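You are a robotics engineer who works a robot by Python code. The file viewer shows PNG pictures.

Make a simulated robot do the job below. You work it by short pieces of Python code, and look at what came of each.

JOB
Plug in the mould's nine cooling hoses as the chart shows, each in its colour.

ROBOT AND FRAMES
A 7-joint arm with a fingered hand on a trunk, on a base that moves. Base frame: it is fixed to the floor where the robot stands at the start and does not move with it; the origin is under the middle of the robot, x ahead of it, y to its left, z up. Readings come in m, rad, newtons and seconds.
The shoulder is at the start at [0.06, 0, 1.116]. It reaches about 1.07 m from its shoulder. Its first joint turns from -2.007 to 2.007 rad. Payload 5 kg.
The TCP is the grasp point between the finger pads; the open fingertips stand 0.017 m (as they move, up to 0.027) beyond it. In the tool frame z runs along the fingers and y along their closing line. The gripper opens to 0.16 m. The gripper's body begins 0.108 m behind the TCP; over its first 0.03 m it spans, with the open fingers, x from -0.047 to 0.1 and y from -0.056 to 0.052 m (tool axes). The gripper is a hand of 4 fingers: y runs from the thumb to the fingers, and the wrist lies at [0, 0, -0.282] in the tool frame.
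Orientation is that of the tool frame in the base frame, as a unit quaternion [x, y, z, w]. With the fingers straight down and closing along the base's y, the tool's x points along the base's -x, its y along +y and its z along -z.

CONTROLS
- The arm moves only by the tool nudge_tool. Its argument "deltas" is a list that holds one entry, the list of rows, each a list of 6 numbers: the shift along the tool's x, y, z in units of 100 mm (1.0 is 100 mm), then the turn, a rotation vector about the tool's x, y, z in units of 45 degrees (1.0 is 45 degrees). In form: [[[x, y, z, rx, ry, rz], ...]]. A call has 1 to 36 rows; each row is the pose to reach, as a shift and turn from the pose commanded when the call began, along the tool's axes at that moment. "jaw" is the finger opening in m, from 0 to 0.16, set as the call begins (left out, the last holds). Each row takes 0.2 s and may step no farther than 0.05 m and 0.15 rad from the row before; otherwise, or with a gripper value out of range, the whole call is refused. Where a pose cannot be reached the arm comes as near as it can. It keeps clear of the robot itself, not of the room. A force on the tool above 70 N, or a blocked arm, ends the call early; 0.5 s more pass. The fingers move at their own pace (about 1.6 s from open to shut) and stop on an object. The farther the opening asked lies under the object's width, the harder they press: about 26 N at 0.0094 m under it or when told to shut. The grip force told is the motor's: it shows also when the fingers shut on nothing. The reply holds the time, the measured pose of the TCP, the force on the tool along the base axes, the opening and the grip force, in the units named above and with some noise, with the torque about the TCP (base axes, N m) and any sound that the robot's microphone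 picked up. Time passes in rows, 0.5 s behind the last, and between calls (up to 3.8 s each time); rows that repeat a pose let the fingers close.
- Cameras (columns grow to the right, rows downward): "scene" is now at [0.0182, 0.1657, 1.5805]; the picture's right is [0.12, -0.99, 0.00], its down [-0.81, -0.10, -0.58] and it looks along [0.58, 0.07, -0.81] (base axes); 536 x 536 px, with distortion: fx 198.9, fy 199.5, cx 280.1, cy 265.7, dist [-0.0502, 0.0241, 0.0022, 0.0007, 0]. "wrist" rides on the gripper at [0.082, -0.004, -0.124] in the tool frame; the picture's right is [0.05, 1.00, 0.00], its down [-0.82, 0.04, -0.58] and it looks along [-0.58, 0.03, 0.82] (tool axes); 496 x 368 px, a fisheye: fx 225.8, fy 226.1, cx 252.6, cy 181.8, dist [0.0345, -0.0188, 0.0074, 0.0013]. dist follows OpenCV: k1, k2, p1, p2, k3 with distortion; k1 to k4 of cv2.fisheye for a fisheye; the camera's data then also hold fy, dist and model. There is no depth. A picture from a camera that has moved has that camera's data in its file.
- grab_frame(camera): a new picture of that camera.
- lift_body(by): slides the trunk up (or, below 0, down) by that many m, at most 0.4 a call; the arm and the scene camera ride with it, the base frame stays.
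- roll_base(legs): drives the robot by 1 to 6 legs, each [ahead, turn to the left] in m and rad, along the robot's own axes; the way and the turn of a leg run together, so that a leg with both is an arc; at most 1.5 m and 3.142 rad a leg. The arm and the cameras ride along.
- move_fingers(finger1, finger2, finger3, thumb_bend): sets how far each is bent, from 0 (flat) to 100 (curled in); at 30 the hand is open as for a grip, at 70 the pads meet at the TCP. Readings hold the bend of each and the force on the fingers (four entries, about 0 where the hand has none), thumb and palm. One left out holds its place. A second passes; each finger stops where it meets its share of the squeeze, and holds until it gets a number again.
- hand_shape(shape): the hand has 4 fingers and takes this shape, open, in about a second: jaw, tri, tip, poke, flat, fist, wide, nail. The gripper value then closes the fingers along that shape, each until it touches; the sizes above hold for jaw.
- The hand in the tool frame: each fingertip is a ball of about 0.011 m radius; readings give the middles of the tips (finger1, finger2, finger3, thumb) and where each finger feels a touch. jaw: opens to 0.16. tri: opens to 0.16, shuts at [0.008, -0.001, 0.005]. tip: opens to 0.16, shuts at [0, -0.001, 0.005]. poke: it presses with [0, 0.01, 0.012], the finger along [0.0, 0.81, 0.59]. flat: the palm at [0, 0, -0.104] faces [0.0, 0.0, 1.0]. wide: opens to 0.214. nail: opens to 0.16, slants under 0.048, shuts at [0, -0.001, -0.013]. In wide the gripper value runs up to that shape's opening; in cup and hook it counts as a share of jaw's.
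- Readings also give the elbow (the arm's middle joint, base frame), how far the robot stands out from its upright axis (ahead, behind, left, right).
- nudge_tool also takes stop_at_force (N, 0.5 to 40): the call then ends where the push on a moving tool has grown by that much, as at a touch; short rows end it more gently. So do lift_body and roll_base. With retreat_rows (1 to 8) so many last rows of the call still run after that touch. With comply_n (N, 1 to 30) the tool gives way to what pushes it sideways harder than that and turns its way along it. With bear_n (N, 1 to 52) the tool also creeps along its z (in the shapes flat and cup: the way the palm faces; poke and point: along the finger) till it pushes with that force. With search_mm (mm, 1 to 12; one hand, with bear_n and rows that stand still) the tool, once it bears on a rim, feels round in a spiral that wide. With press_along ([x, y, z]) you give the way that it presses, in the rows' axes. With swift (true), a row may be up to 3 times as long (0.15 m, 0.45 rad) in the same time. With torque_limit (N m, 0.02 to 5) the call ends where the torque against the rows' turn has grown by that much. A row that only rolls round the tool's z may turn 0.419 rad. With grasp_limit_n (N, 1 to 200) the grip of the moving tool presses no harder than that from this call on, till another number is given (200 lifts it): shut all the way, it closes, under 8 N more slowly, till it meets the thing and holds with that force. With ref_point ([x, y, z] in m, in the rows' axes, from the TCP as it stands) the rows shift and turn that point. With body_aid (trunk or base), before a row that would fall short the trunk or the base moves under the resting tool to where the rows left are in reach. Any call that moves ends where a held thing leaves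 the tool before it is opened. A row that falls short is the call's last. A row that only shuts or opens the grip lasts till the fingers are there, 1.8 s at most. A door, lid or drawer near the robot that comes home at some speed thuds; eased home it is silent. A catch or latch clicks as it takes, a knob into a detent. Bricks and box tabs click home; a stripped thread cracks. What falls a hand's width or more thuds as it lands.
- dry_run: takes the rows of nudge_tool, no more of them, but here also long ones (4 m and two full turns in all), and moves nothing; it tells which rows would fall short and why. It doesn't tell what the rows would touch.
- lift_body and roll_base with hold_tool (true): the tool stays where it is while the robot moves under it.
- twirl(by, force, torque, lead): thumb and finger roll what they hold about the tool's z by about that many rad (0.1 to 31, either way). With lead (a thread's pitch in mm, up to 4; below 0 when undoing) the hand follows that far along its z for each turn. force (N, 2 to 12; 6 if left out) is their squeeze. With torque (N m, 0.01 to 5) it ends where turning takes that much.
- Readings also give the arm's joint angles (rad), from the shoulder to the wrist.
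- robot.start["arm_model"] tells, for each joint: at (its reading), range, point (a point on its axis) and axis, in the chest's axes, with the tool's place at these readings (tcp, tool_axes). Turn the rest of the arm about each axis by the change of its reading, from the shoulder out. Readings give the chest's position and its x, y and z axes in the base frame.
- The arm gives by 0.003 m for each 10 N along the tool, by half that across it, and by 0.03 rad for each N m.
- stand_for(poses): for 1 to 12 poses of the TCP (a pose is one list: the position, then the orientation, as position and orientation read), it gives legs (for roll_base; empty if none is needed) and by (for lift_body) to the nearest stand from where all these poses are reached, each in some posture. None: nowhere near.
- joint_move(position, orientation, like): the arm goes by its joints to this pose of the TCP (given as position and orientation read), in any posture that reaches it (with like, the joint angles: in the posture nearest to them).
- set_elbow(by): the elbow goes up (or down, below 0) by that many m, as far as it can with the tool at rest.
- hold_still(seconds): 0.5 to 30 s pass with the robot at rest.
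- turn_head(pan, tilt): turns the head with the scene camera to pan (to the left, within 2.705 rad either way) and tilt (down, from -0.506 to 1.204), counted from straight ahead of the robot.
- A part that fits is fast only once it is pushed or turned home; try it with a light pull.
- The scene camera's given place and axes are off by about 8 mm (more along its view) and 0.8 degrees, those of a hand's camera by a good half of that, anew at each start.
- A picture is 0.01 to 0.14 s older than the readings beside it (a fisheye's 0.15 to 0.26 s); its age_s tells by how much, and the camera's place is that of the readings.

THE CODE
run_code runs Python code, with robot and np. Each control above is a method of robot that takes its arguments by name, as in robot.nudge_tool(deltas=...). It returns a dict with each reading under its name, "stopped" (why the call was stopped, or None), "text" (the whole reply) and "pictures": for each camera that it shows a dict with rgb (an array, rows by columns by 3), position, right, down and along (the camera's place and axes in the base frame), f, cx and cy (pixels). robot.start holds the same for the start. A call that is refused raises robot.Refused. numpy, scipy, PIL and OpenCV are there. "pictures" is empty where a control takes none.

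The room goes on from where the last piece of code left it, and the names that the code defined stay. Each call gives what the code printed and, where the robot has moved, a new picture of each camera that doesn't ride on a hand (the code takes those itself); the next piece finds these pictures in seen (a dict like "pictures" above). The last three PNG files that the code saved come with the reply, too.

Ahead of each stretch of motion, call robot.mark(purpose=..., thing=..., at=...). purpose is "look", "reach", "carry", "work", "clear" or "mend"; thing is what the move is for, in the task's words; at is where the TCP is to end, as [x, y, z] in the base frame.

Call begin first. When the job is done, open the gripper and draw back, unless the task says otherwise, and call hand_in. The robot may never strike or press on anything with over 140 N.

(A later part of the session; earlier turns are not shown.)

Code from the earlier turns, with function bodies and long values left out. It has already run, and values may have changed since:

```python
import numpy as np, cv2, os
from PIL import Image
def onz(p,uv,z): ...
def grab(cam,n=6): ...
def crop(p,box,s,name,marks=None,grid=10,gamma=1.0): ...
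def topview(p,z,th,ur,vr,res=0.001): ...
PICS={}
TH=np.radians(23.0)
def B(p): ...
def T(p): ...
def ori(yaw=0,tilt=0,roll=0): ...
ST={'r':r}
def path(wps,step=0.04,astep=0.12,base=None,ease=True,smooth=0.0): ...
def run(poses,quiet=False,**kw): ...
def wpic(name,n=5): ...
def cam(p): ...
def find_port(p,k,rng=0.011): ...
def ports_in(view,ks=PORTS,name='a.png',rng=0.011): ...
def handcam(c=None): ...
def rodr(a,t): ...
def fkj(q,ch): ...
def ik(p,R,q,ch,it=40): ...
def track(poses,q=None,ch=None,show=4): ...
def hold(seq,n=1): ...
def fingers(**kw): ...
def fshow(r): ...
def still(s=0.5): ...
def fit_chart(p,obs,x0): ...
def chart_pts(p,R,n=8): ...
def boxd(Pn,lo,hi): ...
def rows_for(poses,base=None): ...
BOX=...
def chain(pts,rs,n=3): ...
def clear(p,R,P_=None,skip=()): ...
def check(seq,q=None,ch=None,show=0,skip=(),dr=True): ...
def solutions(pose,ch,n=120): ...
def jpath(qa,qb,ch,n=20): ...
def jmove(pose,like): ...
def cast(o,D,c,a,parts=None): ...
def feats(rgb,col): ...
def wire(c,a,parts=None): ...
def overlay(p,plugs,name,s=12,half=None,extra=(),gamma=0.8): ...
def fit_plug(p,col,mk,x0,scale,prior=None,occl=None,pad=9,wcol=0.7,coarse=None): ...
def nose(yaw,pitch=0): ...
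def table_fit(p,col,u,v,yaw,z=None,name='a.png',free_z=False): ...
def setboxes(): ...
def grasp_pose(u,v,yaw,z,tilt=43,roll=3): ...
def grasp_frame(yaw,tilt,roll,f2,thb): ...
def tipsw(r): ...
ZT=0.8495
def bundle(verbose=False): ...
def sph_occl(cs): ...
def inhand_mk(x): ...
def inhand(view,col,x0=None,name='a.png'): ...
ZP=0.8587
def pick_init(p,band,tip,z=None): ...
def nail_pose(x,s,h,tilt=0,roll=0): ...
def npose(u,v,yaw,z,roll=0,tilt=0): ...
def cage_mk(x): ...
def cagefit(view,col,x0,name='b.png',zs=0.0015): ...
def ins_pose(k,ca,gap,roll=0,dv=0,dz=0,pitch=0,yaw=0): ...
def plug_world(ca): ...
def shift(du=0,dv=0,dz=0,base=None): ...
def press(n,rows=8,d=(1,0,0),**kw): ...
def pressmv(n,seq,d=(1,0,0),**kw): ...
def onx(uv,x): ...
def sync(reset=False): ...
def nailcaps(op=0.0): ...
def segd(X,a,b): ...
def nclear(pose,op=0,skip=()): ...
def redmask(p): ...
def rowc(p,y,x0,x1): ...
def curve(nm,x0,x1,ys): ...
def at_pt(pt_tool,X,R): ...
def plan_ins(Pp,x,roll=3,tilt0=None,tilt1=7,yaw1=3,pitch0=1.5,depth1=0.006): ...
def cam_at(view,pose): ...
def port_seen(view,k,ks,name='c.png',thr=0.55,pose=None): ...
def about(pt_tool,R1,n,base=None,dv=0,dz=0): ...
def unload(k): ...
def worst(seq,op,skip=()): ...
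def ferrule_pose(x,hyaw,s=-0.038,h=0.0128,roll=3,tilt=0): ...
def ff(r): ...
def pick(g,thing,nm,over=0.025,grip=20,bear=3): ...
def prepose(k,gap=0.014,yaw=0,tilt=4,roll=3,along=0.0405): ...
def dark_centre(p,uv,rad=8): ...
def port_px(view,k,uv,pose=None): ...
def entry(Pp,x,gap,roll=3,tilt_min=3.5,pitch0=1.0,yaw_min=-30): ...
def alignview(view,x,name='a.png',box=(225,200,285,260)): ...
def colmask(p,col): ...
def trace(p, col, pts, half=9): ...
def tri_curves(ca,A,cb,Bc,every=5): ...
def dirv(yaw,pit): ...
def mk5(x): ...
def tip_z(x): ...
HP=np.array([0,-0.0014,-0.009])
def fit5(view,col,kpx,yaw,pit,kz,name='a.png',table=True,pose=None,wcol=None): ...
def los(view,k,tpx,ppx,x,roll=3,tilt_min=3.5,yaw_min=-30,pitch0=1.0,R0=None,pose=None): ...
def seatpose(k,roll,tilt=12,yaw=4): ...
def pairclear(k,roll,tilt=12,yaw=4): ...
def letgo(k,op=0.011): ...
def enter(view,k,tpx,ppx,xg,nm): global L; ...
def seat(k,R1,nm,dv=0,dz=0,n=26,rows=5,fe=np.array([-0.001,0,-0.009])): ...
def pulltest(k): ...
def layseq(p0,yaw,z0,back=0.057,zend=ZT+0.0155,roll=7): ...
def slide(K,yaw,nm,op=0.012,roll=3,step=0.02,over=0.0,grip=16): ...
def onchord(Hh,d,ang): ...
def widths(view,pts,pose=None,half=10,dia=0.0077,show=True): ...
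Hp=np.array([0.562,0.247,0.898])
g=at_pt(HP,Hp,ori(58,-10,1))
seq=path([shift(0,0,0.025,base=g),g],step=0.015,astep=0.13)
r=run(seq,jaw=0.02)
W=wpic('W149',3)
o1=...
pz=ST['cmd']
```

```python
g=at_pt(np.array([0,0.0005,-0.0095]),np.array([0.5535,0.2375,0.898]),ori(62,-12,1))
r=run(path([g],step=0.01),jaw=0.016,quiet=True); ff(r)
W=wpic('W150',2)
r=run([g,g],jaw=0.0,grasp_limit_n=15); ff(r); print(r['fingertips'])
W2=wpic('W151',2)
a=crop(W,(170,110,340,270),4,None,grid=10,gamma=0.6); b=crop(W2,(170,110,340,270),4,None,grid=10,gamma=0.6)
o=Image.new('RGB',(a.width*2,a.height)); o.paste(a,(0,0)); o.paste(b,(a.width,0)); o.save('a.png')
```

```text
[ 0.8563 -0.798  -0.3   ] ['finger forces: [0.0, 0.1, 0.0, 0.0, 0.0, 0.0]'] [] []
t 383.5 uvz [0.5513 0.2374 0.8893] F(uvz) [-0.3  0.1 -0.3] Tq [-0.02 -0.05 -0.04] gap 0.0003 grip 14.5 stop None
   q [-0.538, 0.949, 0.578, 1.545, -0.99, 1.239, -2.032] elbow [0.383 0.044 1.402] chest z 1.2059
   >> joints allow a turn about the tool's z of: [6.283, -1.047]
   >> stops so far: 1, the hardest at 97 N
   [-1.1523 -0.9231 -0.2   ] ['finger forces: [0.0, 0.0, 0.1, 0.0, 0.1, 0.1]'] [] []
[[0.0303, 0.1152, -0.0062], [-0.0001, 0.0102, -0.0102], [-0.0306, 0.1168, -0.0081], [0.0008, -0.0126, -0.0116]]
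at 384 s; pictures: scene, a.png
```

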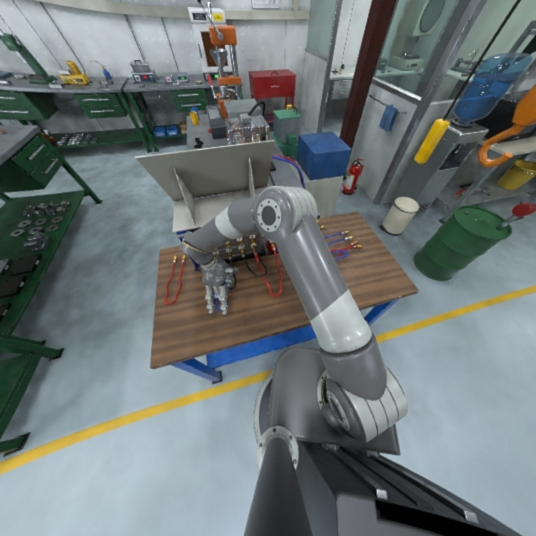

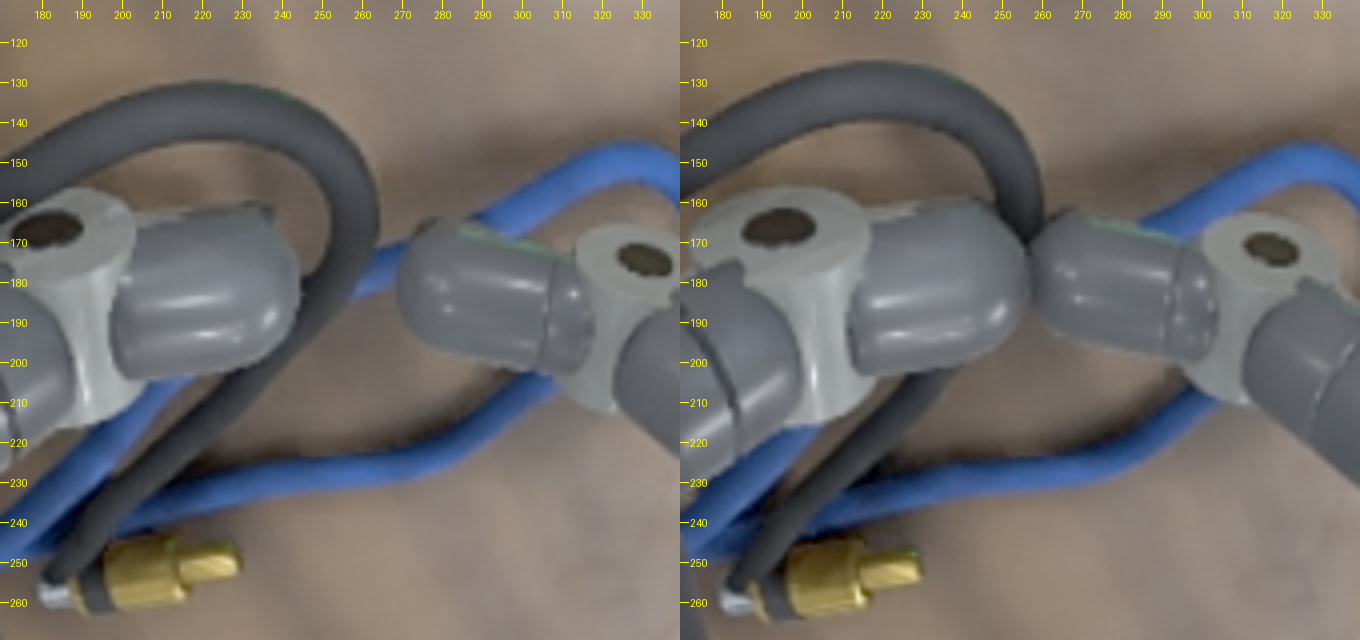

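```python
wp=[npose(0.558,0.255,78,0.925,roll=3,tilt=-5),npose(0.582,0.312,103,0.918,roll=4,tilt=0),npose(0.612,0.346,118,0.888,roll=7),npose(0.612,0.346,118,ZT+0.0165,roll=7)]
seq=path(wp,step=0.025,astep=0.13,smooth=2); ok=check(seq); print(worst(seq,0,skip=('table',)))
robot.mark(purpose='mend',thing='free end of the black hose, to the free table',at=[float(x) for x in wp[-1][0]])
if ok:
    r=run(seq); ff(r); print(r['fingertips'])
    W=wpic('W152',2); crop(W,(0,0,496,368),2.4,'a.png',grid=20,gamma=0.7)
```

```text
rows 10 ik err 0.007 limit margin 0.00 max dq 0.45 min clear (-0.0152, 'table', 'th') row 9 end (-0.0152, 'table', 'th') q [-0.49  1.4   1.08  1.12 -1.57  1.57 -3.  ] elbow [0.43 0.05 1.25]
  dry: would fall short: row 9, 10 (row 9: joint 7 at its end (1 is at the shoulder); short by 0.004 m and 0.017 rad; another posture of the arm reaches the last pose; with body_aid the robot looks for a place from which the rows are in reach)
('hose9', (-0.0005, 'th1'), 3)
at 384 s; pictures: scene
```

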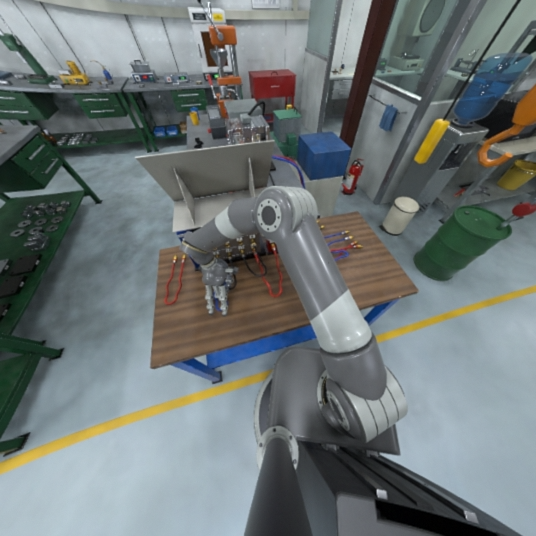

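```python
W=wpic('W152',4); S=grab('scene',6); PICS['S16']=S
crop(W,(0,0,496,368),2.4,'a.png',grid=20,gamma=0.7)
im=topview(cam(S),ZT+0.004,TH,(0.35,0.92),(-0.6,0.6),res=0.001); im.save('b.png')
crop(S,(130,90,330,290),5,'c.png',grid=10,gamma=0.7)
```

```text
at 384 s; pictures: a.png, b.png, c.png
```

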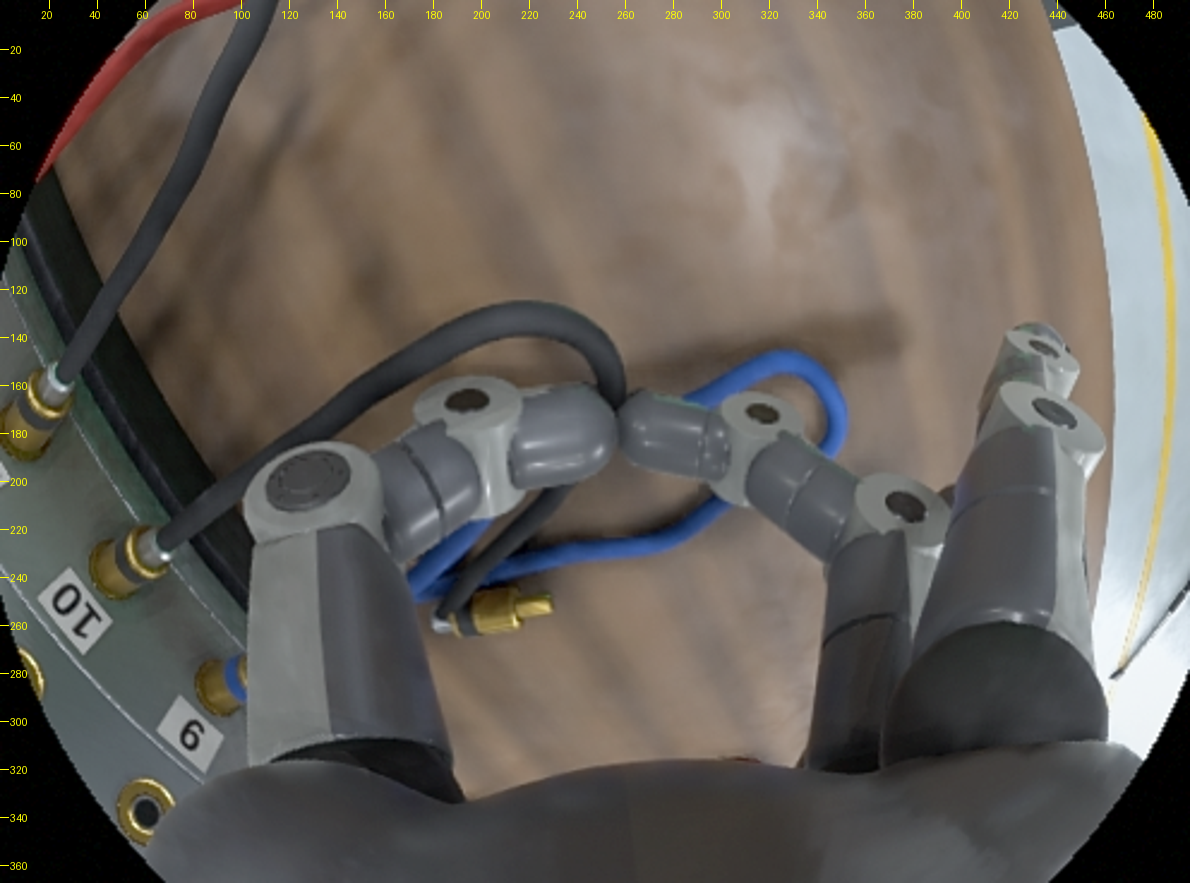

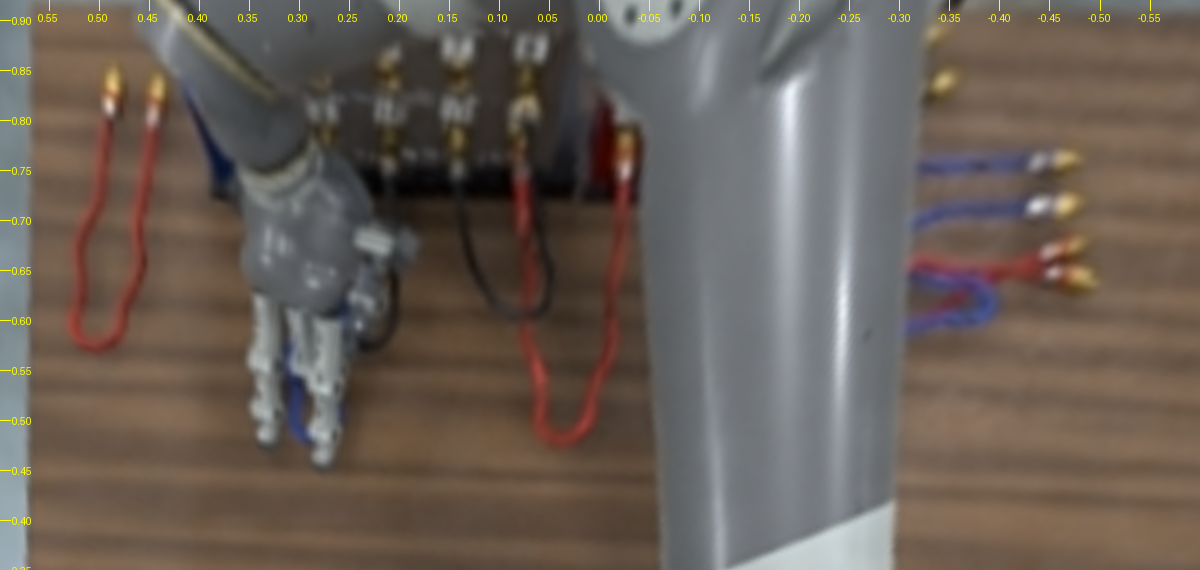

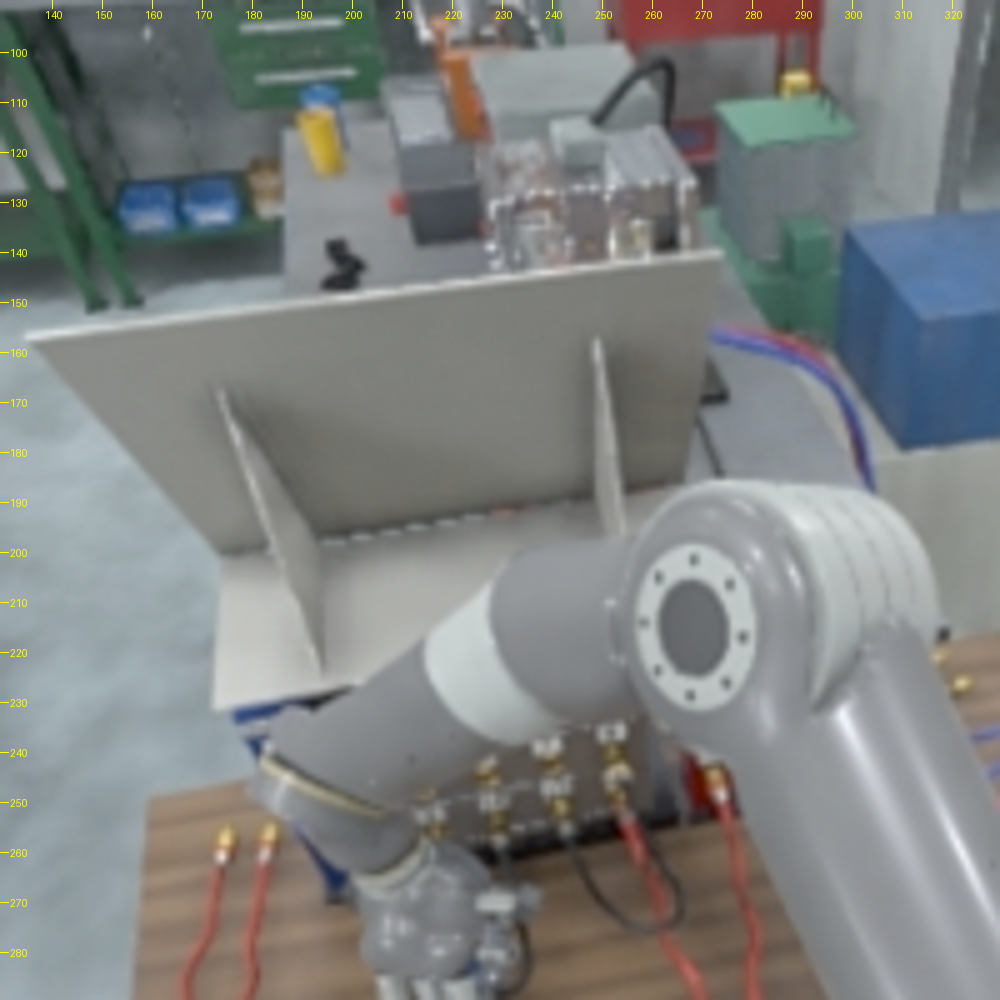

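```python
W=wpic('W152',8)
crop(W,(150,190,330,290),6.5,'a.png',grid=10,gamma=0.7)
c=cam_at('W152',W['tool'])
for px in [(300,209),(290,218),(275,225),(255,227),(235,229),(215,234),(198,239),(180,246),(173,249)]:
    print('blue free',px,T(onz(c,px,ZT+0.0035)).round(4))
for px in [(343,190),(348,175),(340,155),(325,149),(308,154),(292,163)]:
    print('blue U',px,T(onz(c,px,ZT+0.0035)).round(4))
for px in [(183,259),(229,250)]:
    print('black plug',px,T(onz(c,px,ZP)).round(4))
for z in (0.86,0.87,0.88,0.89):
    print(z,[T(onz(c,px,z)).round(3)[:2] for px in [(200,220),(185,232),(173,243)]])
for z in (0.86,0.87,0.88):
    print('blk',z,[T(onz(c,px,z)).round(3)[:2] for px in [(232,206),(215,222),(200,238),(188,252)]])
print(BOX)
```

```text
blue free (300, 209) [0.5347 0.3024 0.853 ]
blue free (290, 218) [0.5466 0.3072 0.853 ]
blue free (275, 225) [0.5621 0.3078 0.853 ]
blue free (255, 227) [0.5798 0.3013 0.853 ]
blue free (235, 229) [0.5976 0.2949 0.853 ]
blue free (215, 234) [0.6177 0.2918 0.853 ]
blue free (198, 239) [0.6363 0.2899 0.853 ]
blue free (180, 246) [0.6587 0.2899 0.853 ]
blue free (173, 249) [0.6683 0.2902 0.853 ]
blue U (343, 190) [0.4912 0.3029 0.853 ]
blue U (348, 175) [0.4826 0.2908 0.853 ]
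blue U (340, 155) [0.4842 0.2696 0.853 ]
blue U (325, 149) [0.495  0.2589 0.853 ]
blue U (308, 154) [0.51   0.2567 0.853 ]
blue U (292, 163) [0.5252 0.2581 0.853 ]
black plug (183, 259) [0.6622 0.3023 0.8587]
black plug (229, 250) [0.6126 0.3111 0.8587]
0.86 [array([0.619, 0.268]), array([0.639, 0.274]), array([0.658, 0.28 ])]
0.87 [array([0.614, 0.264]), array([0.633, 0.269]), array([0.651, 0.274])]
0.88 [array([0.609, 0.259]), array([0.626, 0.264]), array([0.643, 0.269])]
0.89 [array([0.603, 0.254]), array([0.62 , 0.259]), array([0.636, 0.264])]
blk 0.86 [array([0.586, 0.268]), array([0.608, 0.276]), array([0.63 , 0.286]), array([0.651, 0.296])]
blk 0.87 [array([0.583, 0.264]), array([0.603, 0.271]), array([0.624, 0.28 ]), array([0.644, 0.289])]
blk 0.88 [array([0.58 , 0.259]), array([0.599, 0.266]), array([0.618, 0.274]), array([0.637, 0.283])]
{'table': ([0.32, -0.63, 0.8], [0.92, 0.57, 0.8495]), 'mould': ([np.float64(0.7350853546092486), 0.054, 0.85], [0.9, 0.294, 1.085]), 'top': ([np.float64(0.7250853546092486), 0.025, 1.085], [0.9, 0.324, 1.108]), 'bot': ([np.float64(0.7230853546092486), 0.025, 0.85], [0.9, 0.324, 0.872]), 'red': ([np.float64(0.7350853546092486), -0.036, 0.85], [0.785, 0.014, 1.097]), 'blue': ([np.float64(0.7350853546092486), 0.334, 0.85], [0.785, 0.384, 1.097]), 'foot': ([0.724, -0.04, 1.115], [0.92, 0.39, 1.125]), 'chart': ([0.735, -0.04, 1.115], [0.92, 0.39, 1.39])}
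at 384 s; pictures: a.png
```

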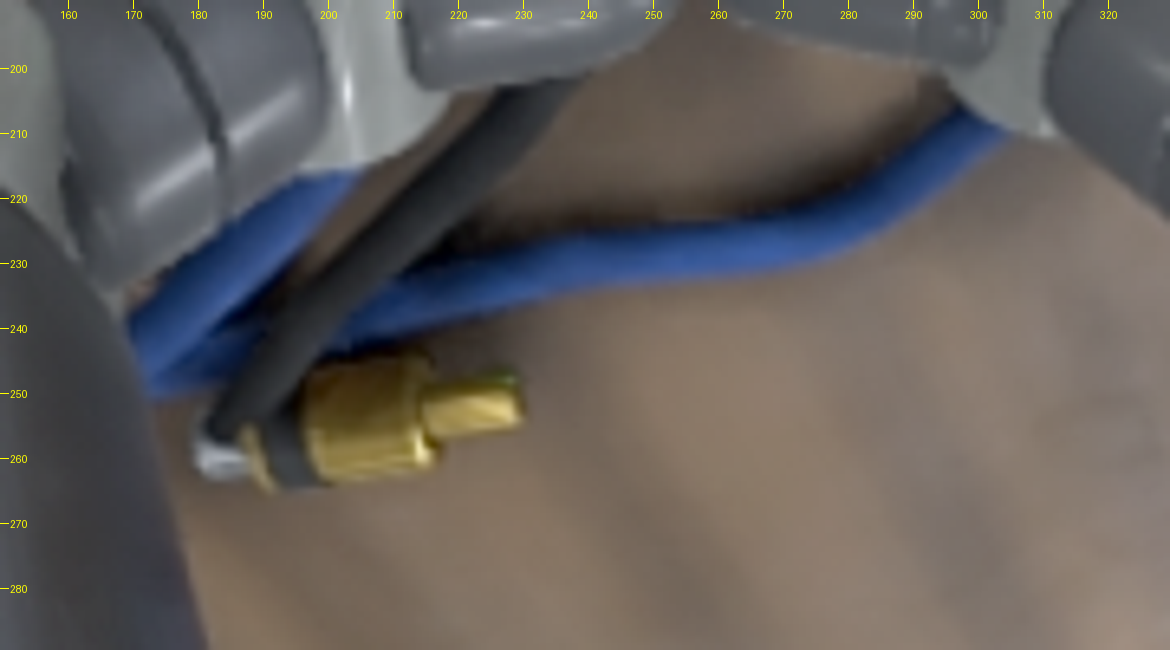

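```python
g=npose(0.612,0.276,40,0.905,roll=0,tilt=0)
print(nclear(g,0)); 
gf=npose(0.620,0.280,40,ZT+0.018,roll=2); print(nclear(gf,0))
for K,yw in [((0.635,0.318),55),((0.64,0.32),50),((0.63,0.32),60)]:
    print(K,yw,nclear(npose(K[0],K[1],yw,ZT+0.012,roll=3),0))
s0=shift(0,0,0.002); s1=shift(0.004,0.002,0.014)
seq=[s0,s0]+path([s1,g],base=s0,step=0.03)
print(check(seq))
robot.mark(purpose='mend',thing='black hose near its free plug',at=[float(x) for x in g[0]])
r=run(hold(seq),jaw=0.016,stop_at_force=8); ff(r)
W=wpic('W153',6)
crop(W,(100,90,400,330),4,'a.png',grid=10,gamma=0.7)
```

```text
{'hose9': (-0.008, 'th0'), 'hose10': (0.019, 'th1'), 'table': (0.0325, 'f10'), 'plug10': (0.0428, 'th2')}
{'table': (-0.0012, 'f10'), 'hose9': (0.0099, 'th2'), 'hose10': (0.0109, 'th2'), 'plug10': (0.0307, 'th2')}
(0.635, 0.318) 55 {'table': (-0.0054, 'f10'), 'hose9': (0.0012, 'th2'), 'plug9': (0.0065, 'th2'), 'bot': (0.0294, 'th2')}
(0.64, 0.32) 50 {'table': (-0.0054, 'f10'), 'hose9': (-0.0008, 'th2'), 'plug9': (0.0038, 'th2'), 'bot': (0.028, 'th2')}
(0.63, 0.32) 60 {'table': (-0.0054, 'f10'), 'hose9': (0.0073, 'th2'), 'plug9': (0.0127, 'th2'), 'bot': (0.0311, 'th2')}
rows 8 ik err 0.000 limit margin 0.96 max dq 0.10 min clear (0.0249, 'table', 'th') row 0 end (0.0265, 'table', 'f2') q [-0.52  0.97  0.58  1.46 -0.9   1.04 -1.66] elbow [0.39 0.04 1.4 ]
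  dry: every row is in reach
True
t 387.7 uvz [0.6099 0.2768 0.8946] F(uvz) [-1.   0.3  0.5] Tq [ 0.01 -0.01  0.03] gap 0.0168 grip 0.1 stop None
   q [-0.515, 0.977, 0.59, 1.464, -0.913, 1.049, -1.644] elbow [0.389 0.036 1.397] chest z 1.2068
   >> joints allow a turn about the tool's z of: [6.109, -1.396]
   >> stops so far: 1, the hardest at 97 N
   [-0.9596  0.2987  0.5   ] ['finger forces: [0.1, 0.0, 0.0, 0.0, 0.1, 0.1]'] [] []
at 388 s; pictures: scene, a.png
```

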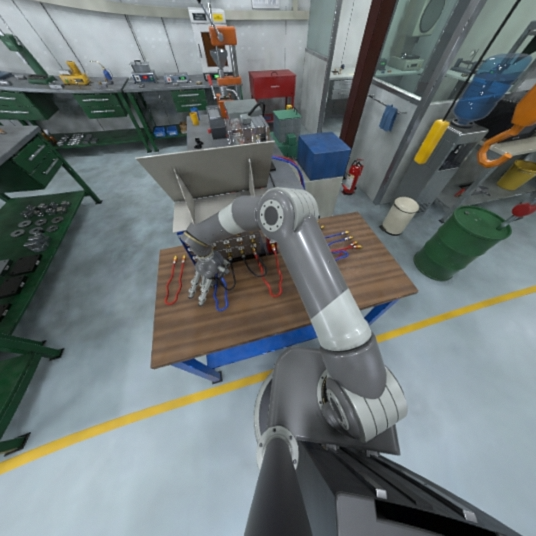

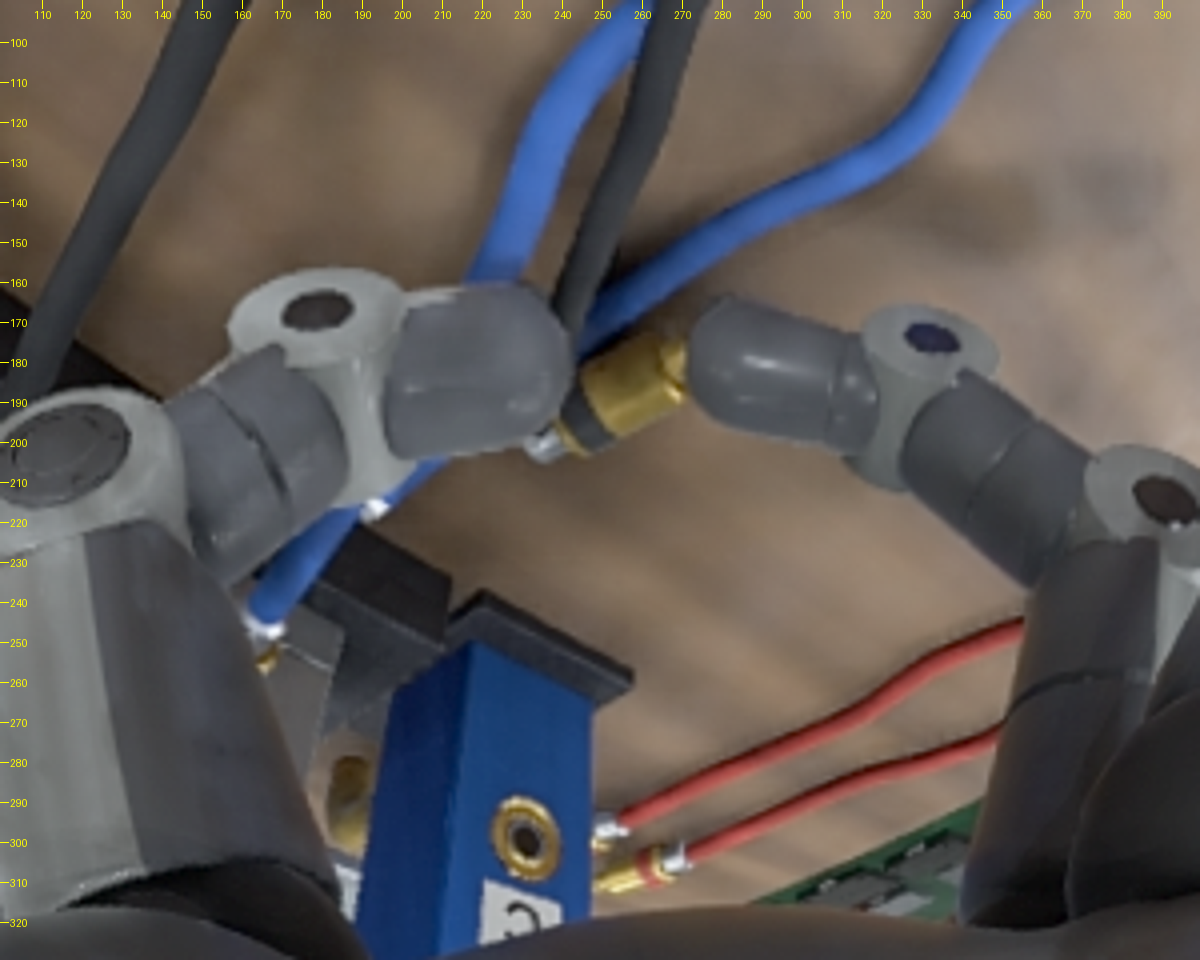

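```python
crop(W,(0,0,496,368),2.4,'a.png',grid=20,gamma=0.7)
c=cam_at('W153',W['tool'])
print('kink',T(onz(c,(233.5,201),ZP)),'body front',T(onz(c,(268,181),ZP)))
for px in [(345,97),(335,113),(325,126),(305,135),(285,143),(265,156),(250,168)]:
    print('blue free',px,T(onz(c,px,ZT+0.0035)).round(4))
print('black'); o=widths('W153',[(272,80),(267,100),(261,120),(253,140),(245,160),(242,167)],dia=0.0069,half=9)
print('blue plugged'); o=widths('W153',[(255,94),(241,110),(233,130),(226,150),(223,157)],dia=0.0069,half=10)
for z in (0.86,0.865,0.87,0.875,0.88):
    print('blk',z,[T(onz(c,px,z)).round(3)[:2] for px in [(272,80),(267,100),(261,120),(253,140),(245,160)]])
for z in (0.87,0.875,0.88,0.89):
    print('blue',z,[T(onz(c,px,z)).round(3)[:2] for px in [(255,94),(241,110),(233,130),(226,150),(182,220),(168,240)]])
```

```text
kink [0.6643 0.3007 0.8587] body front [0.6266 0.3086 0.8587]
blue free (345, 97) [0.5318 0.3012 0.853 ]
blue free (335, 113) [0.5463 0.3057 0.853 ]
blue free (325, 126) [0.5594 0.3084 0.853 ]
blue free (305, 135) [0.5764 0.3024 0.853 ]
blue free (285, 143) [0.5927 0.2956 0.853 ]
blue free (265, 156) [0.6125 0.2919 0.853 ]
blue free (250, 168) [0.6298 0.2904 0.853 ]
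black
[272.9  82.3] w 13.7 d 0.118 [0.5605 0.2442 0.9037]
[270.8  87.9] w 13.4 d 0.120 [0.5635 0.2458 0.9021]
[268.4  93.5] w 12.7 d 0.127 [0.5672 0.2481 0.8967]
[266.6  99.3] w 12.6 d 0.127 [0.5702 0.2496 0.8969]
[264.9 105. ] w 12.7 d 0.126 [0.5729 0.2507 0.8991]
[263.4 110.8] w 12.6 d 0.126 [0.5758 0.2523 0.8994]
[261.7 116.6] w 12.1 d 0.131 [0.5797 0.2548 0.8958]
[260.  122.3] w 11.7 d 0.135 [0.5836 0.2573 0.8931]
[258.  127.9] w 11.6 d 0.136 [0.5869 0.2587 0.8935]
[255.2 133.3] w 11.0 d 0.143 [0.5922 0.2614 0.8881]
[252.7 138.8] w 11.0 d 0.143 [0.5955 0.2623 0.8898]
[252.2 145. ] w 15.2 d 0.103 [0.5856 0.2528 0.927 ]
[248.3 149.9] w 10.6 d 0.148 [0.6038 0.2659 0.8885]
[245.8 155.4] w 10.5 d 0.149 [0.6076 0.2672 0.8891]
[243.6 160.9] w 10.1 d 0.155 [0.6132 0.27   0.8859]
blue plugged
[255.3  97.9] w 11.5 d 0.138 [0.5758 0.2465 0.8858]
[251.3 101.9] w 12.1 d 0.131 [0.5778 0.2451 0.893 ]
[247.8 106.1] w 11.9 d 0.133 [0.5813 0.2456 0.8917]
[244.4 110.5] w 12.5 d 0.127 [0.5828 0.2446 0.8987]
[241.2 115.3] w 12.5 d 0.127 [0.5858 0.2449 0.8998]
[238.2 120.4] w 12.3 d 0.128 [0.5894 0.2458 0.8991]
[235.9 125.9] w 11.9 d 0.132 [0.5937 0.2475 0.8965]
[233.8 131.5] w 12.1 d 0.130 [0.5959 0.2481 0.9   ]
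[232.  137.3] w 11.9 d 0.132 [0.5995 0.2497 0.8996]
[230. 143.] w 11.8 d 0.133 [0.6028 0.251  0.9003]
[227.8 148.6] w 12.0 d 0.130 [0.6049 0.2514 0.9039]
[225.5 154.1] w 11.4 d 0.137 [0.6107 0.2538 0.8996]
blk 0.86 [array([0.563, 0.251]), array([0.576, 0.258]), array([0.59 , 0.266]), array([0.606, 0.272]), array([0.624, 0.279])]
blk 0.865 [array([0.562, 0.25 ]), array([0.575, 0.257]), array([0.589, 0.264]), array([0.604, 0.271]), array([0.621, 0.278])]
blk 0.87 [array([0.562, 0.249]), array([0.574, 0.256]), array([0.588, 0.263]), array([0.603, 0.269]), array([0.619, 0.276])]
blk 0.875 [array([0.562, 0.248]), array([0.574, 0.255]), array([0.586, 0.262]), array([0.601, 0.268]), array([0.617, 0.274])]
blk 0.88 [array([0.561, 0.247]), array([0.573, 0.254]), array([0.585, 0.26 ]), array([0.599, 0.266]), array([0.615, 0.272])]
blue 0.87 [array([0.577, 0.247]), array([0.591, 0.248]), array([0.606, 0.253]), array([0.622, 0.26 ]), array([0.709, 0.274]), array([0.748, 0.278])]
blue 0.875 [array([0.576, 0.247]), array([0.59 , 0.247]), array([0.605, 0.252]), array([0.62 , 0.258]), array([0.704, 0.272]), array([0.741, 0.276])]
blue 0.88 [array([0.575, 0.246]), array([0.589, 0.246]), array([0.603, 0.251]), array([0.617, 0.257]), array([0.699, 0.27 ]), array([0.734, 0.274])]
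blue 0.89 [array([0.573, 0.244]), array([0.586, 0.244]), array([0.599, 0.249]), array([0.613, 0.255]), array([0.688, 0.267]), array([0.721, 0.27 ])]
at 388 s; pictures: a.png
```

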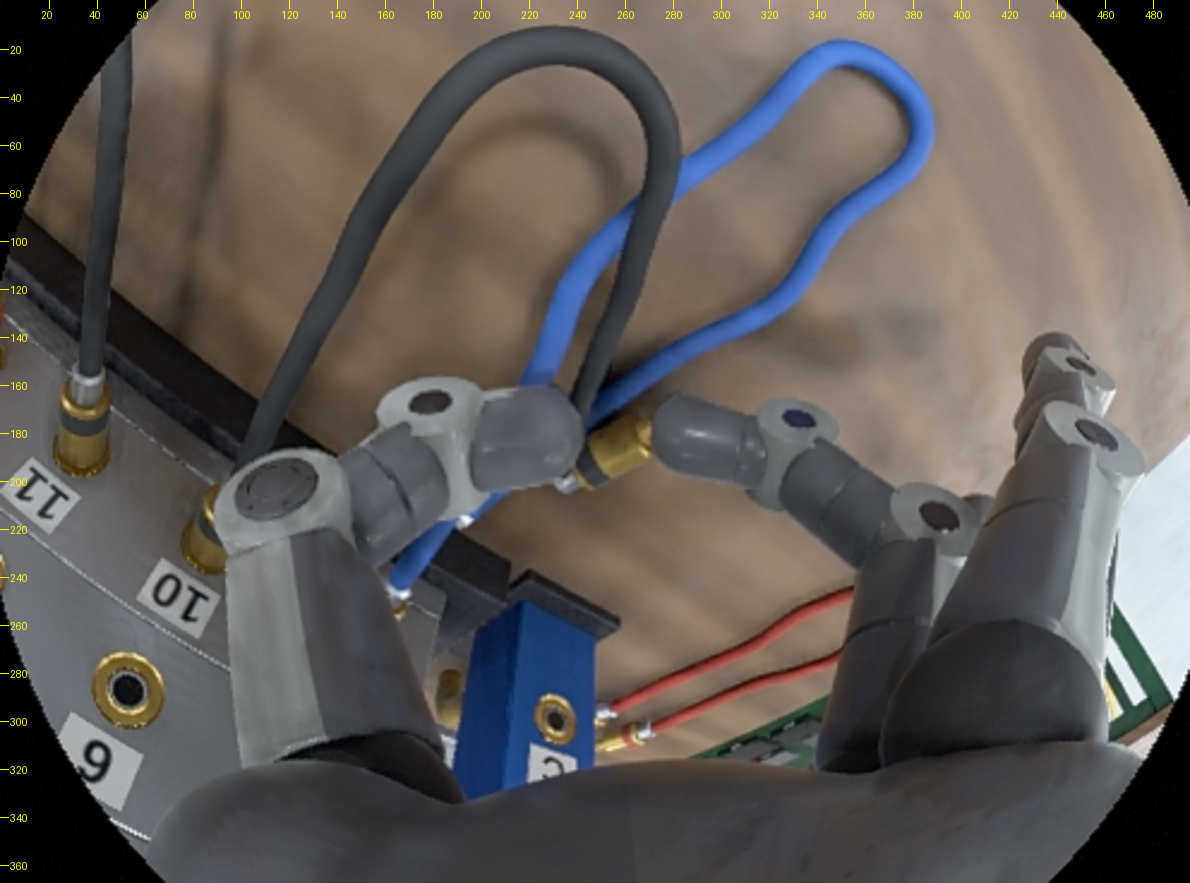

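```python
g=npose(0.616,0.2695,33,0.8735,roll=2,tilt=0)
print(nclear(g,0))
seq=path([g],step=0.012)
robot.mark(purpose='reach',thing='black hose near its free plug',at=[float(x) for x in g[0]])
r=run(hold(seq),stop_at_force=8); ff(r)
W=wpic('W154',6)
crop(W,(130,70,370,270),5,'a.png',grid=10,gamma=0.6)
t=np.array(W['tips'])@W['tool'][1].T+W['tool'][0]; print([T(x).round(4) for x in t])
```

```text
{'hose10': (-0.005, 'th2'), 'table': (0.0048, 'f10'), 'hose9': (0.0246, 'th0'), 'plug10': (0.0328, 'th2')}
t 389.7 uvz [0.6156 0.2714 0.8642] F(uvz) [0.7 1.7 5.1] Tq [-0.11 -0.11  0.07] gap 0.0164 grip 0.1 stop None
   q [-0.501, 1.03, 0.571, 1.447, -0.883, 0.997, -1.555] elbow [0.401 0.03  1.381] chest z 1.2068
   >> joints allow a turn about the tool's z of: [5.934, -1.571]
   >> stops so far: 1, the hardest at 97 N
   [0.7424 1.749  5.1   ] ['finger forces: [0.1, 0.0, 0.1, 0.1, 0.0, 0.1]'] [] []
[array([0.5222, 0.36  , 0.8833]), array([0.6055, 0.2865, 0.8771]), array([0.5732, 0.3922, 0.8834]), array([0.6275, 0.2536, 0.8783])]
at 390 s; pictures: scene, a.png
```

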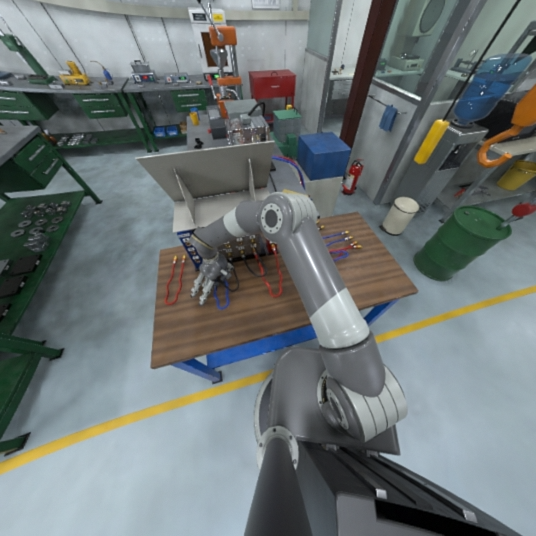

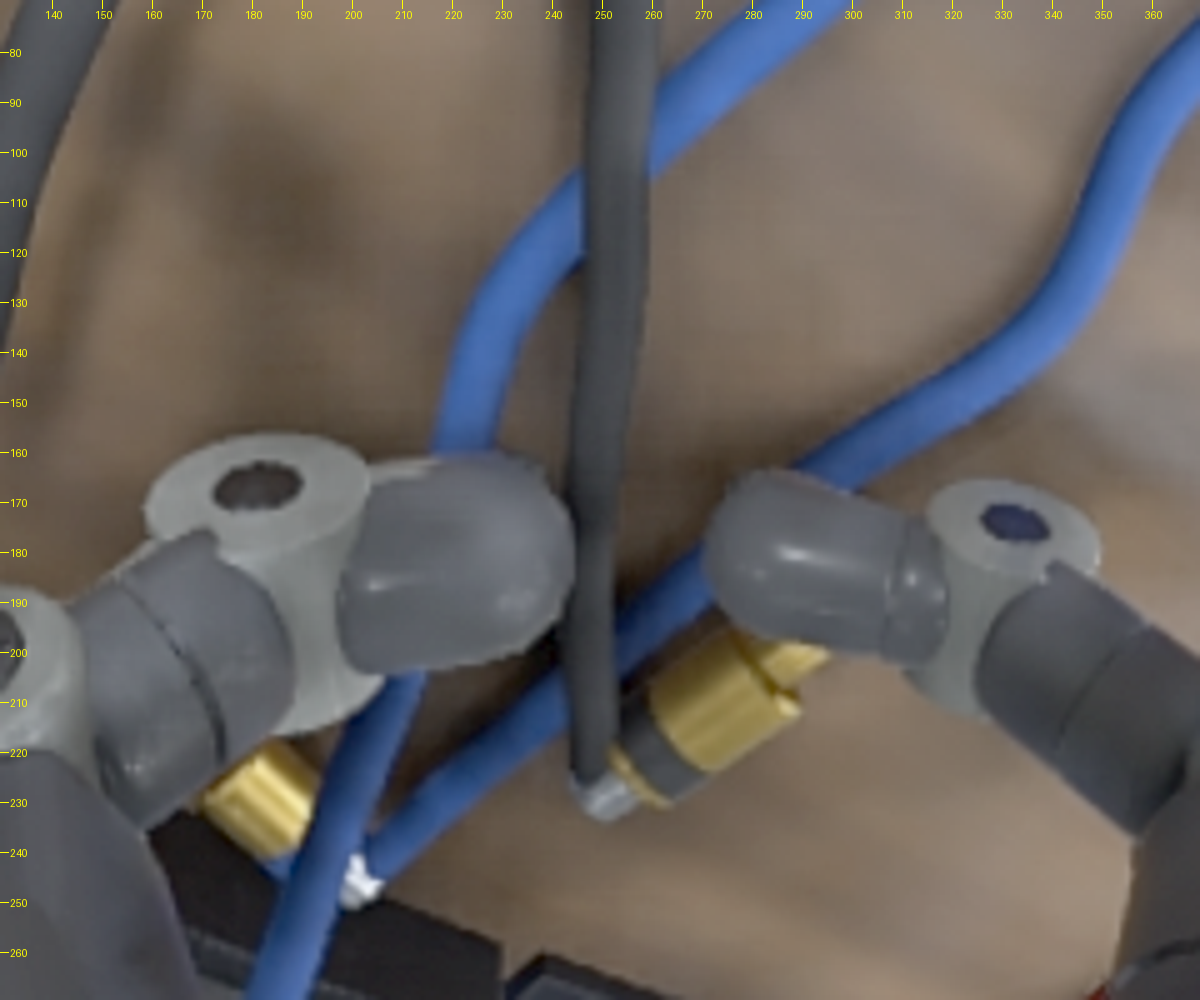

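```python
c=cam_at('W154',W['tool'])
print('kink',T(onz(c,(247.5,226),ZP)))
print('black'); o=widths('W154',[(254.5,60),(253.5,90),(252,120),(250,145),(248.5,162)],dia=0.0069,half=9)
o=widths('W154',[(247.5,196),(247.7,205),(248,216)],dia=0.0069,half=7)
print('blue free (on table)'); o=widths('W154',[(345,125),(335,140),(320,151),(300,161)],dia=0.0069,half=8)
print('blue plugged'); o=widths('W154',[(290,74),(275,86),(263,97)],dia=0.0069,half=9); o=widths('W154',[(242,116),(231,130),(224,146),(222,158)],dia=0.0069,half=9)
```

```text
kink [0.666  0.3009 0.8587]
black
[254.  62.] w 15.6 d 0.106 [0.5594 0.2299 0.884 ]
[254.8  68. ] w 14.9 d 0.110 [0.5617 0.2323 0.8799]
[254.7  74. ] w 14.7 d 0.111 [0.5641 0.234  0.8794]
[253.9  80. ] w 13.0 d 0.125 [0.5683 0.2371 0.8661]
[254.  86.] w 13.9 d 0.116 [0.5697 0.2378 0.8751]
[253.5  92. ] w 14.9 d 0.108 [0.571  0.2379 0.8838]
[252.9  98. ] w 14.1 d 0.114 [0.5744 0.2403 0.879 ]
[252.7 104. ] w 13.4 d 0.119 [0.5779 0.2429 0.8744]
[252.7 110. ] w 13.6 d 0.117 [0.5799 0.2441 0.8774]
[252.7 116. ] w 13.7 d 0.116 [0.582  0.2456 0.8795]
[252.2 122. ] w 14.5 d 0.109 [0.5827 0.2455 0.8868]
[251.  127.9] w 16.3 d 0.097 [0.5817 0.2436 0.8992]
[253.1 134.1] w 10.6 d 0.148 [0.5989 0.259  0.8529]
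[251.2 139.9] w 13.5 d 0.116 [0.592  0.2515 0.8835]
[250.6 145.9] w 12.7 d 0.123 [0.5969 0.2548 0.8785]
[249.4 151.8] w 12.3 d 0.127 [0.601  0.257  0.8765]
[248.9 157.8] w 11.5 d 0.136 [0.607  0.2609 0.8706]
[248. 198.] w 8.1 d 0.193 [0.653  0.2929 0.8404]
[248.9 204. ] w 8.1 d 0.193 [0.6559 0.2958 0.8436]
[248. 210.] w 10.1 d 0.155 [0.6387 0.2822 0.875 ]
blue free (on table)
[344.7 127.2] w 10.1 d 0.160 [0.5577 0.3059 0.8536]
[341.3 132.3] w 10.2 d 0.158 [0.5618 0.3055 0.8555]
[337.5 136.9] w 10.4 d 0.155 [0.5656 0.3038 0.8586]
[333.  140.8] w 10.2 d 0.158 [0.5699 0.3046 0.8565]
[328.3 144.3] w 9.7 d 0.165 [0.5748 0.3078 0.8501]
[322.9 146.9] w 11.4 d 0.140 [0.575  0.2932 0.8708]
[317.9 150. ] w 11.6 d 0.137 [0.578  0.2906 0.8732]
[312.6 153. ] w 11.3 d 0.140 [0.582  0.2909 0.8705]
[307.5 156.2] w 11.5 d 0.138 [0.5849 0.2883 0.8731]
[302.4 159.3] w 11.7 d 0.135 [0.5876 0.2858 0.8756]
blue plugged
[287.1  73.5] w 12.0 d 0.135 [0.555  0.2514 0.8572]
[282.5  77.4] w 12.2 d 0.133 [0.5583 0.25   0.8597]
[277.7  81.1] w 11.7 d 0.138 [0.562  0.2504 0.8546]
[272.9  84.8] w 12.8 d 0.126 [0.5644 0.2469 0.8666]
[268.5  89. ] w 12.3 d 0.130 [0.5682 0.2473 0.8622]
[265.   94.1] w 9.6 d 0.166 [0.5766 0.2547 0.8277]
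[240.2 117. ] w 12.5 d 0.126 [0.5889 0.2425 0.8697]
[236.8 122. ] w 11.3 d 0.139 [0.5961 0.2446 0.8583]
[233.2 126.9] w 11.4 d 0.138 [0.5992 0.2441 0.8607]
[230. 132.] w 11.7 d 0.134 [0.6013 0.2435 0.8654]
[227.2 137.3] w 11.1 d 0.141 [0.6072 0.2449 0.8603]
[225.9 143.2] w 11.6 d 0.135 [0.6079 0.245  0.8675]
[223.7 148.7] w 10.8 d 0.145 [0.6152 0.2473 0.8602]
[222.5 154.6] w 11.0 d 0.142 [0.6171 0.248  0.8644]
at 390 s; pictures: none, as the robot has not moved
```

```python
g=npose(0.6175,0.267,31,0.8665,roll=-2,tilt=0)
print(nclear(g,0))
seq=path([g],step=0.006,astep=0.04)
r=run(hold(seq),stop_at_force=7); ff(r)
Wa=wpic('W155',2)
t=np.array(Wa['tips'])@Wa['tool'][1].T+Wa['tool'][0]; print([T(x).round(4) for x in t])
crop(Wa,(160,90,340,250),6,'a.png',grid=10,gamma=0.6)
```

```text
{'table': (-0.0097, 'f10'), 'hose10': (-0.0052, 'th2'), 'hose9': (0.0249, 'th2'), 'plug10': (0.0345, 'th2')}
t 390.9 uvz [0.6182 0.2687 0.8586] F(uvz) [3.4 2.7 7.5] Tq [-0.2  -0.13  0.15] gap 0.0166 grip 0.0 stop None
   q [-0.557, 1.021, 0.518, 1.452, -0.918, 0.983, -1.457] elbow [0.396 0.051 1.383] chest z 1.2069
   >> joints allow a turn about the tool's z of: [5.934, -1.571]
   >> stops so far: 1, the hardest at 97 N
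   [3.4178 2.6774 7.5   ] ['finger forces: [0.1, 0.1, 0.0, 0.0, 0.0, 0.1]'] [] []
[array([0.5277, 0.3616, 0.8688]), array([0.6082, 0.2848, 0.8702]), array([0.5799, 0.3918, 0.8692]), array([0.6289, 0.2513, 0.8741])]
at 391 s; pictures: scene, a.png
```

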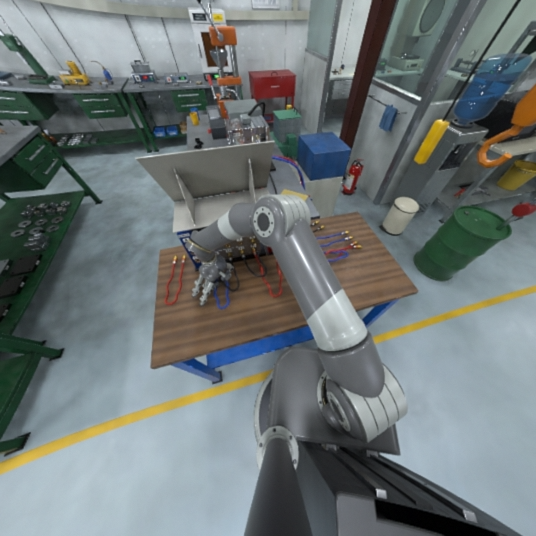

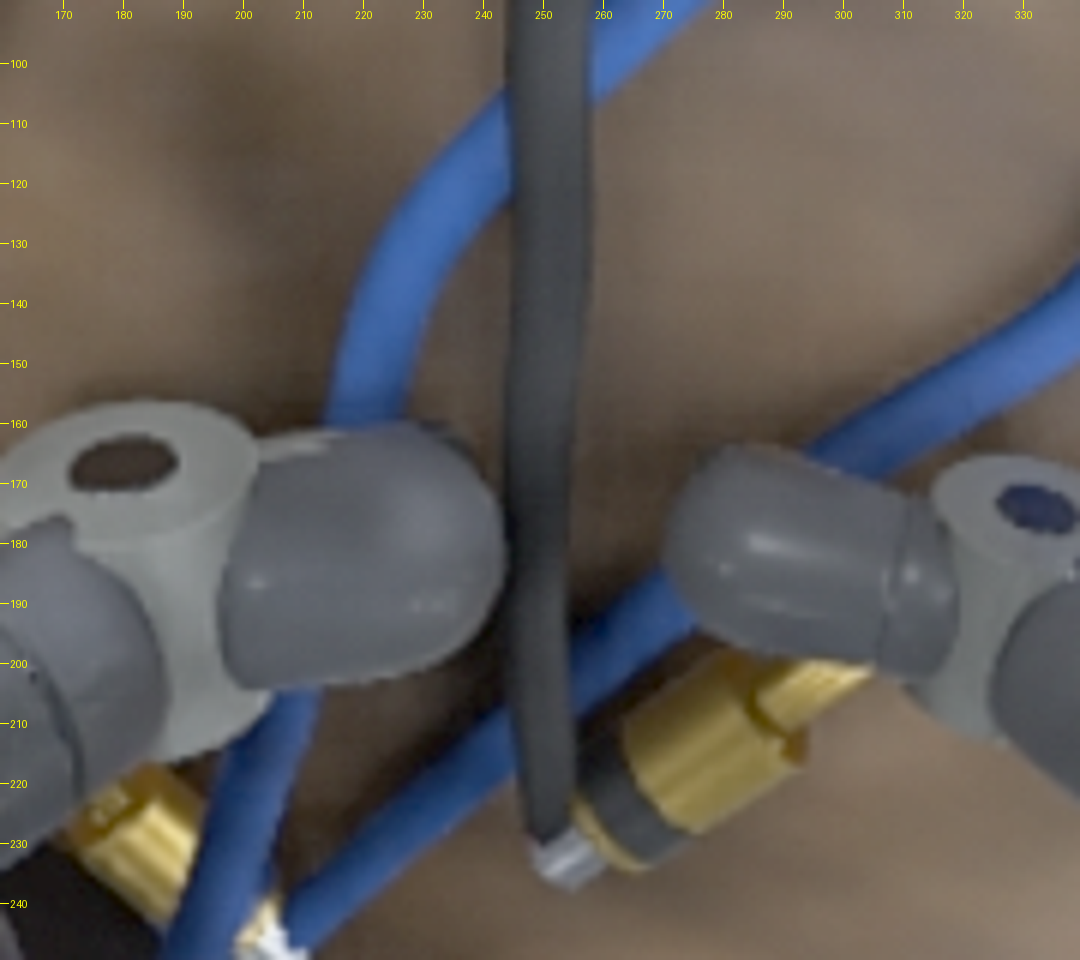

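```python
g=ST['cmd']
up=npose(0.617,0.282,36,0.915,roll=1); top=npose(0.618,0.325,46,0.940,roll=4)
print(nclear(top,0))
r=run([g,g],jaw=0.0,grasp_limit_n=16); ff(r)
if r['finger_gap']>0.002:
    robot.mark(purpose='carry',thing='free plug of the black hose, to lay it in line',at=[float(x) for x in top[0]])
    r=run(path([up,top],step=0.02),stop_at_force=None) if False else run(path([up,top],step=0.02)); ff(r)
W=wpic('W156',3)
crop(W,(130,110,370,320),5,'a.png',grid=10,gamma=0.6)
```

```text
{'hose9': (0.0273, 'th1'), 'top': (0.0352, 'body0'), 'foot': (0.042, 'body0'), 'blue': (0.0479, 'body0')}
t 392.4 uvz [0.6179 0.2674 0.8583] F(uvz) [3.  1.3 7.3] Tq [-0.11 -0.11  0.03] gap 0.0 grip 15.7 stop None
   q [-0.557, 1.019, 0.517, 1.454, -0.916, 0.981, -1.456] elbow [0.396 0.051 1.383] chest z 1.2068
   >> joints allow a turn about the tool's z of: [5.934, -1.571]
   >> stops so far: 1, the hardest at 97 N
   [2.4662 0.6913 6.8   ] ['finger forces: [0.0, 0.1, 0.1, 0.0, 0.1, 0.0]'] [] []
at 392 s; pictures: scene, a.png
```

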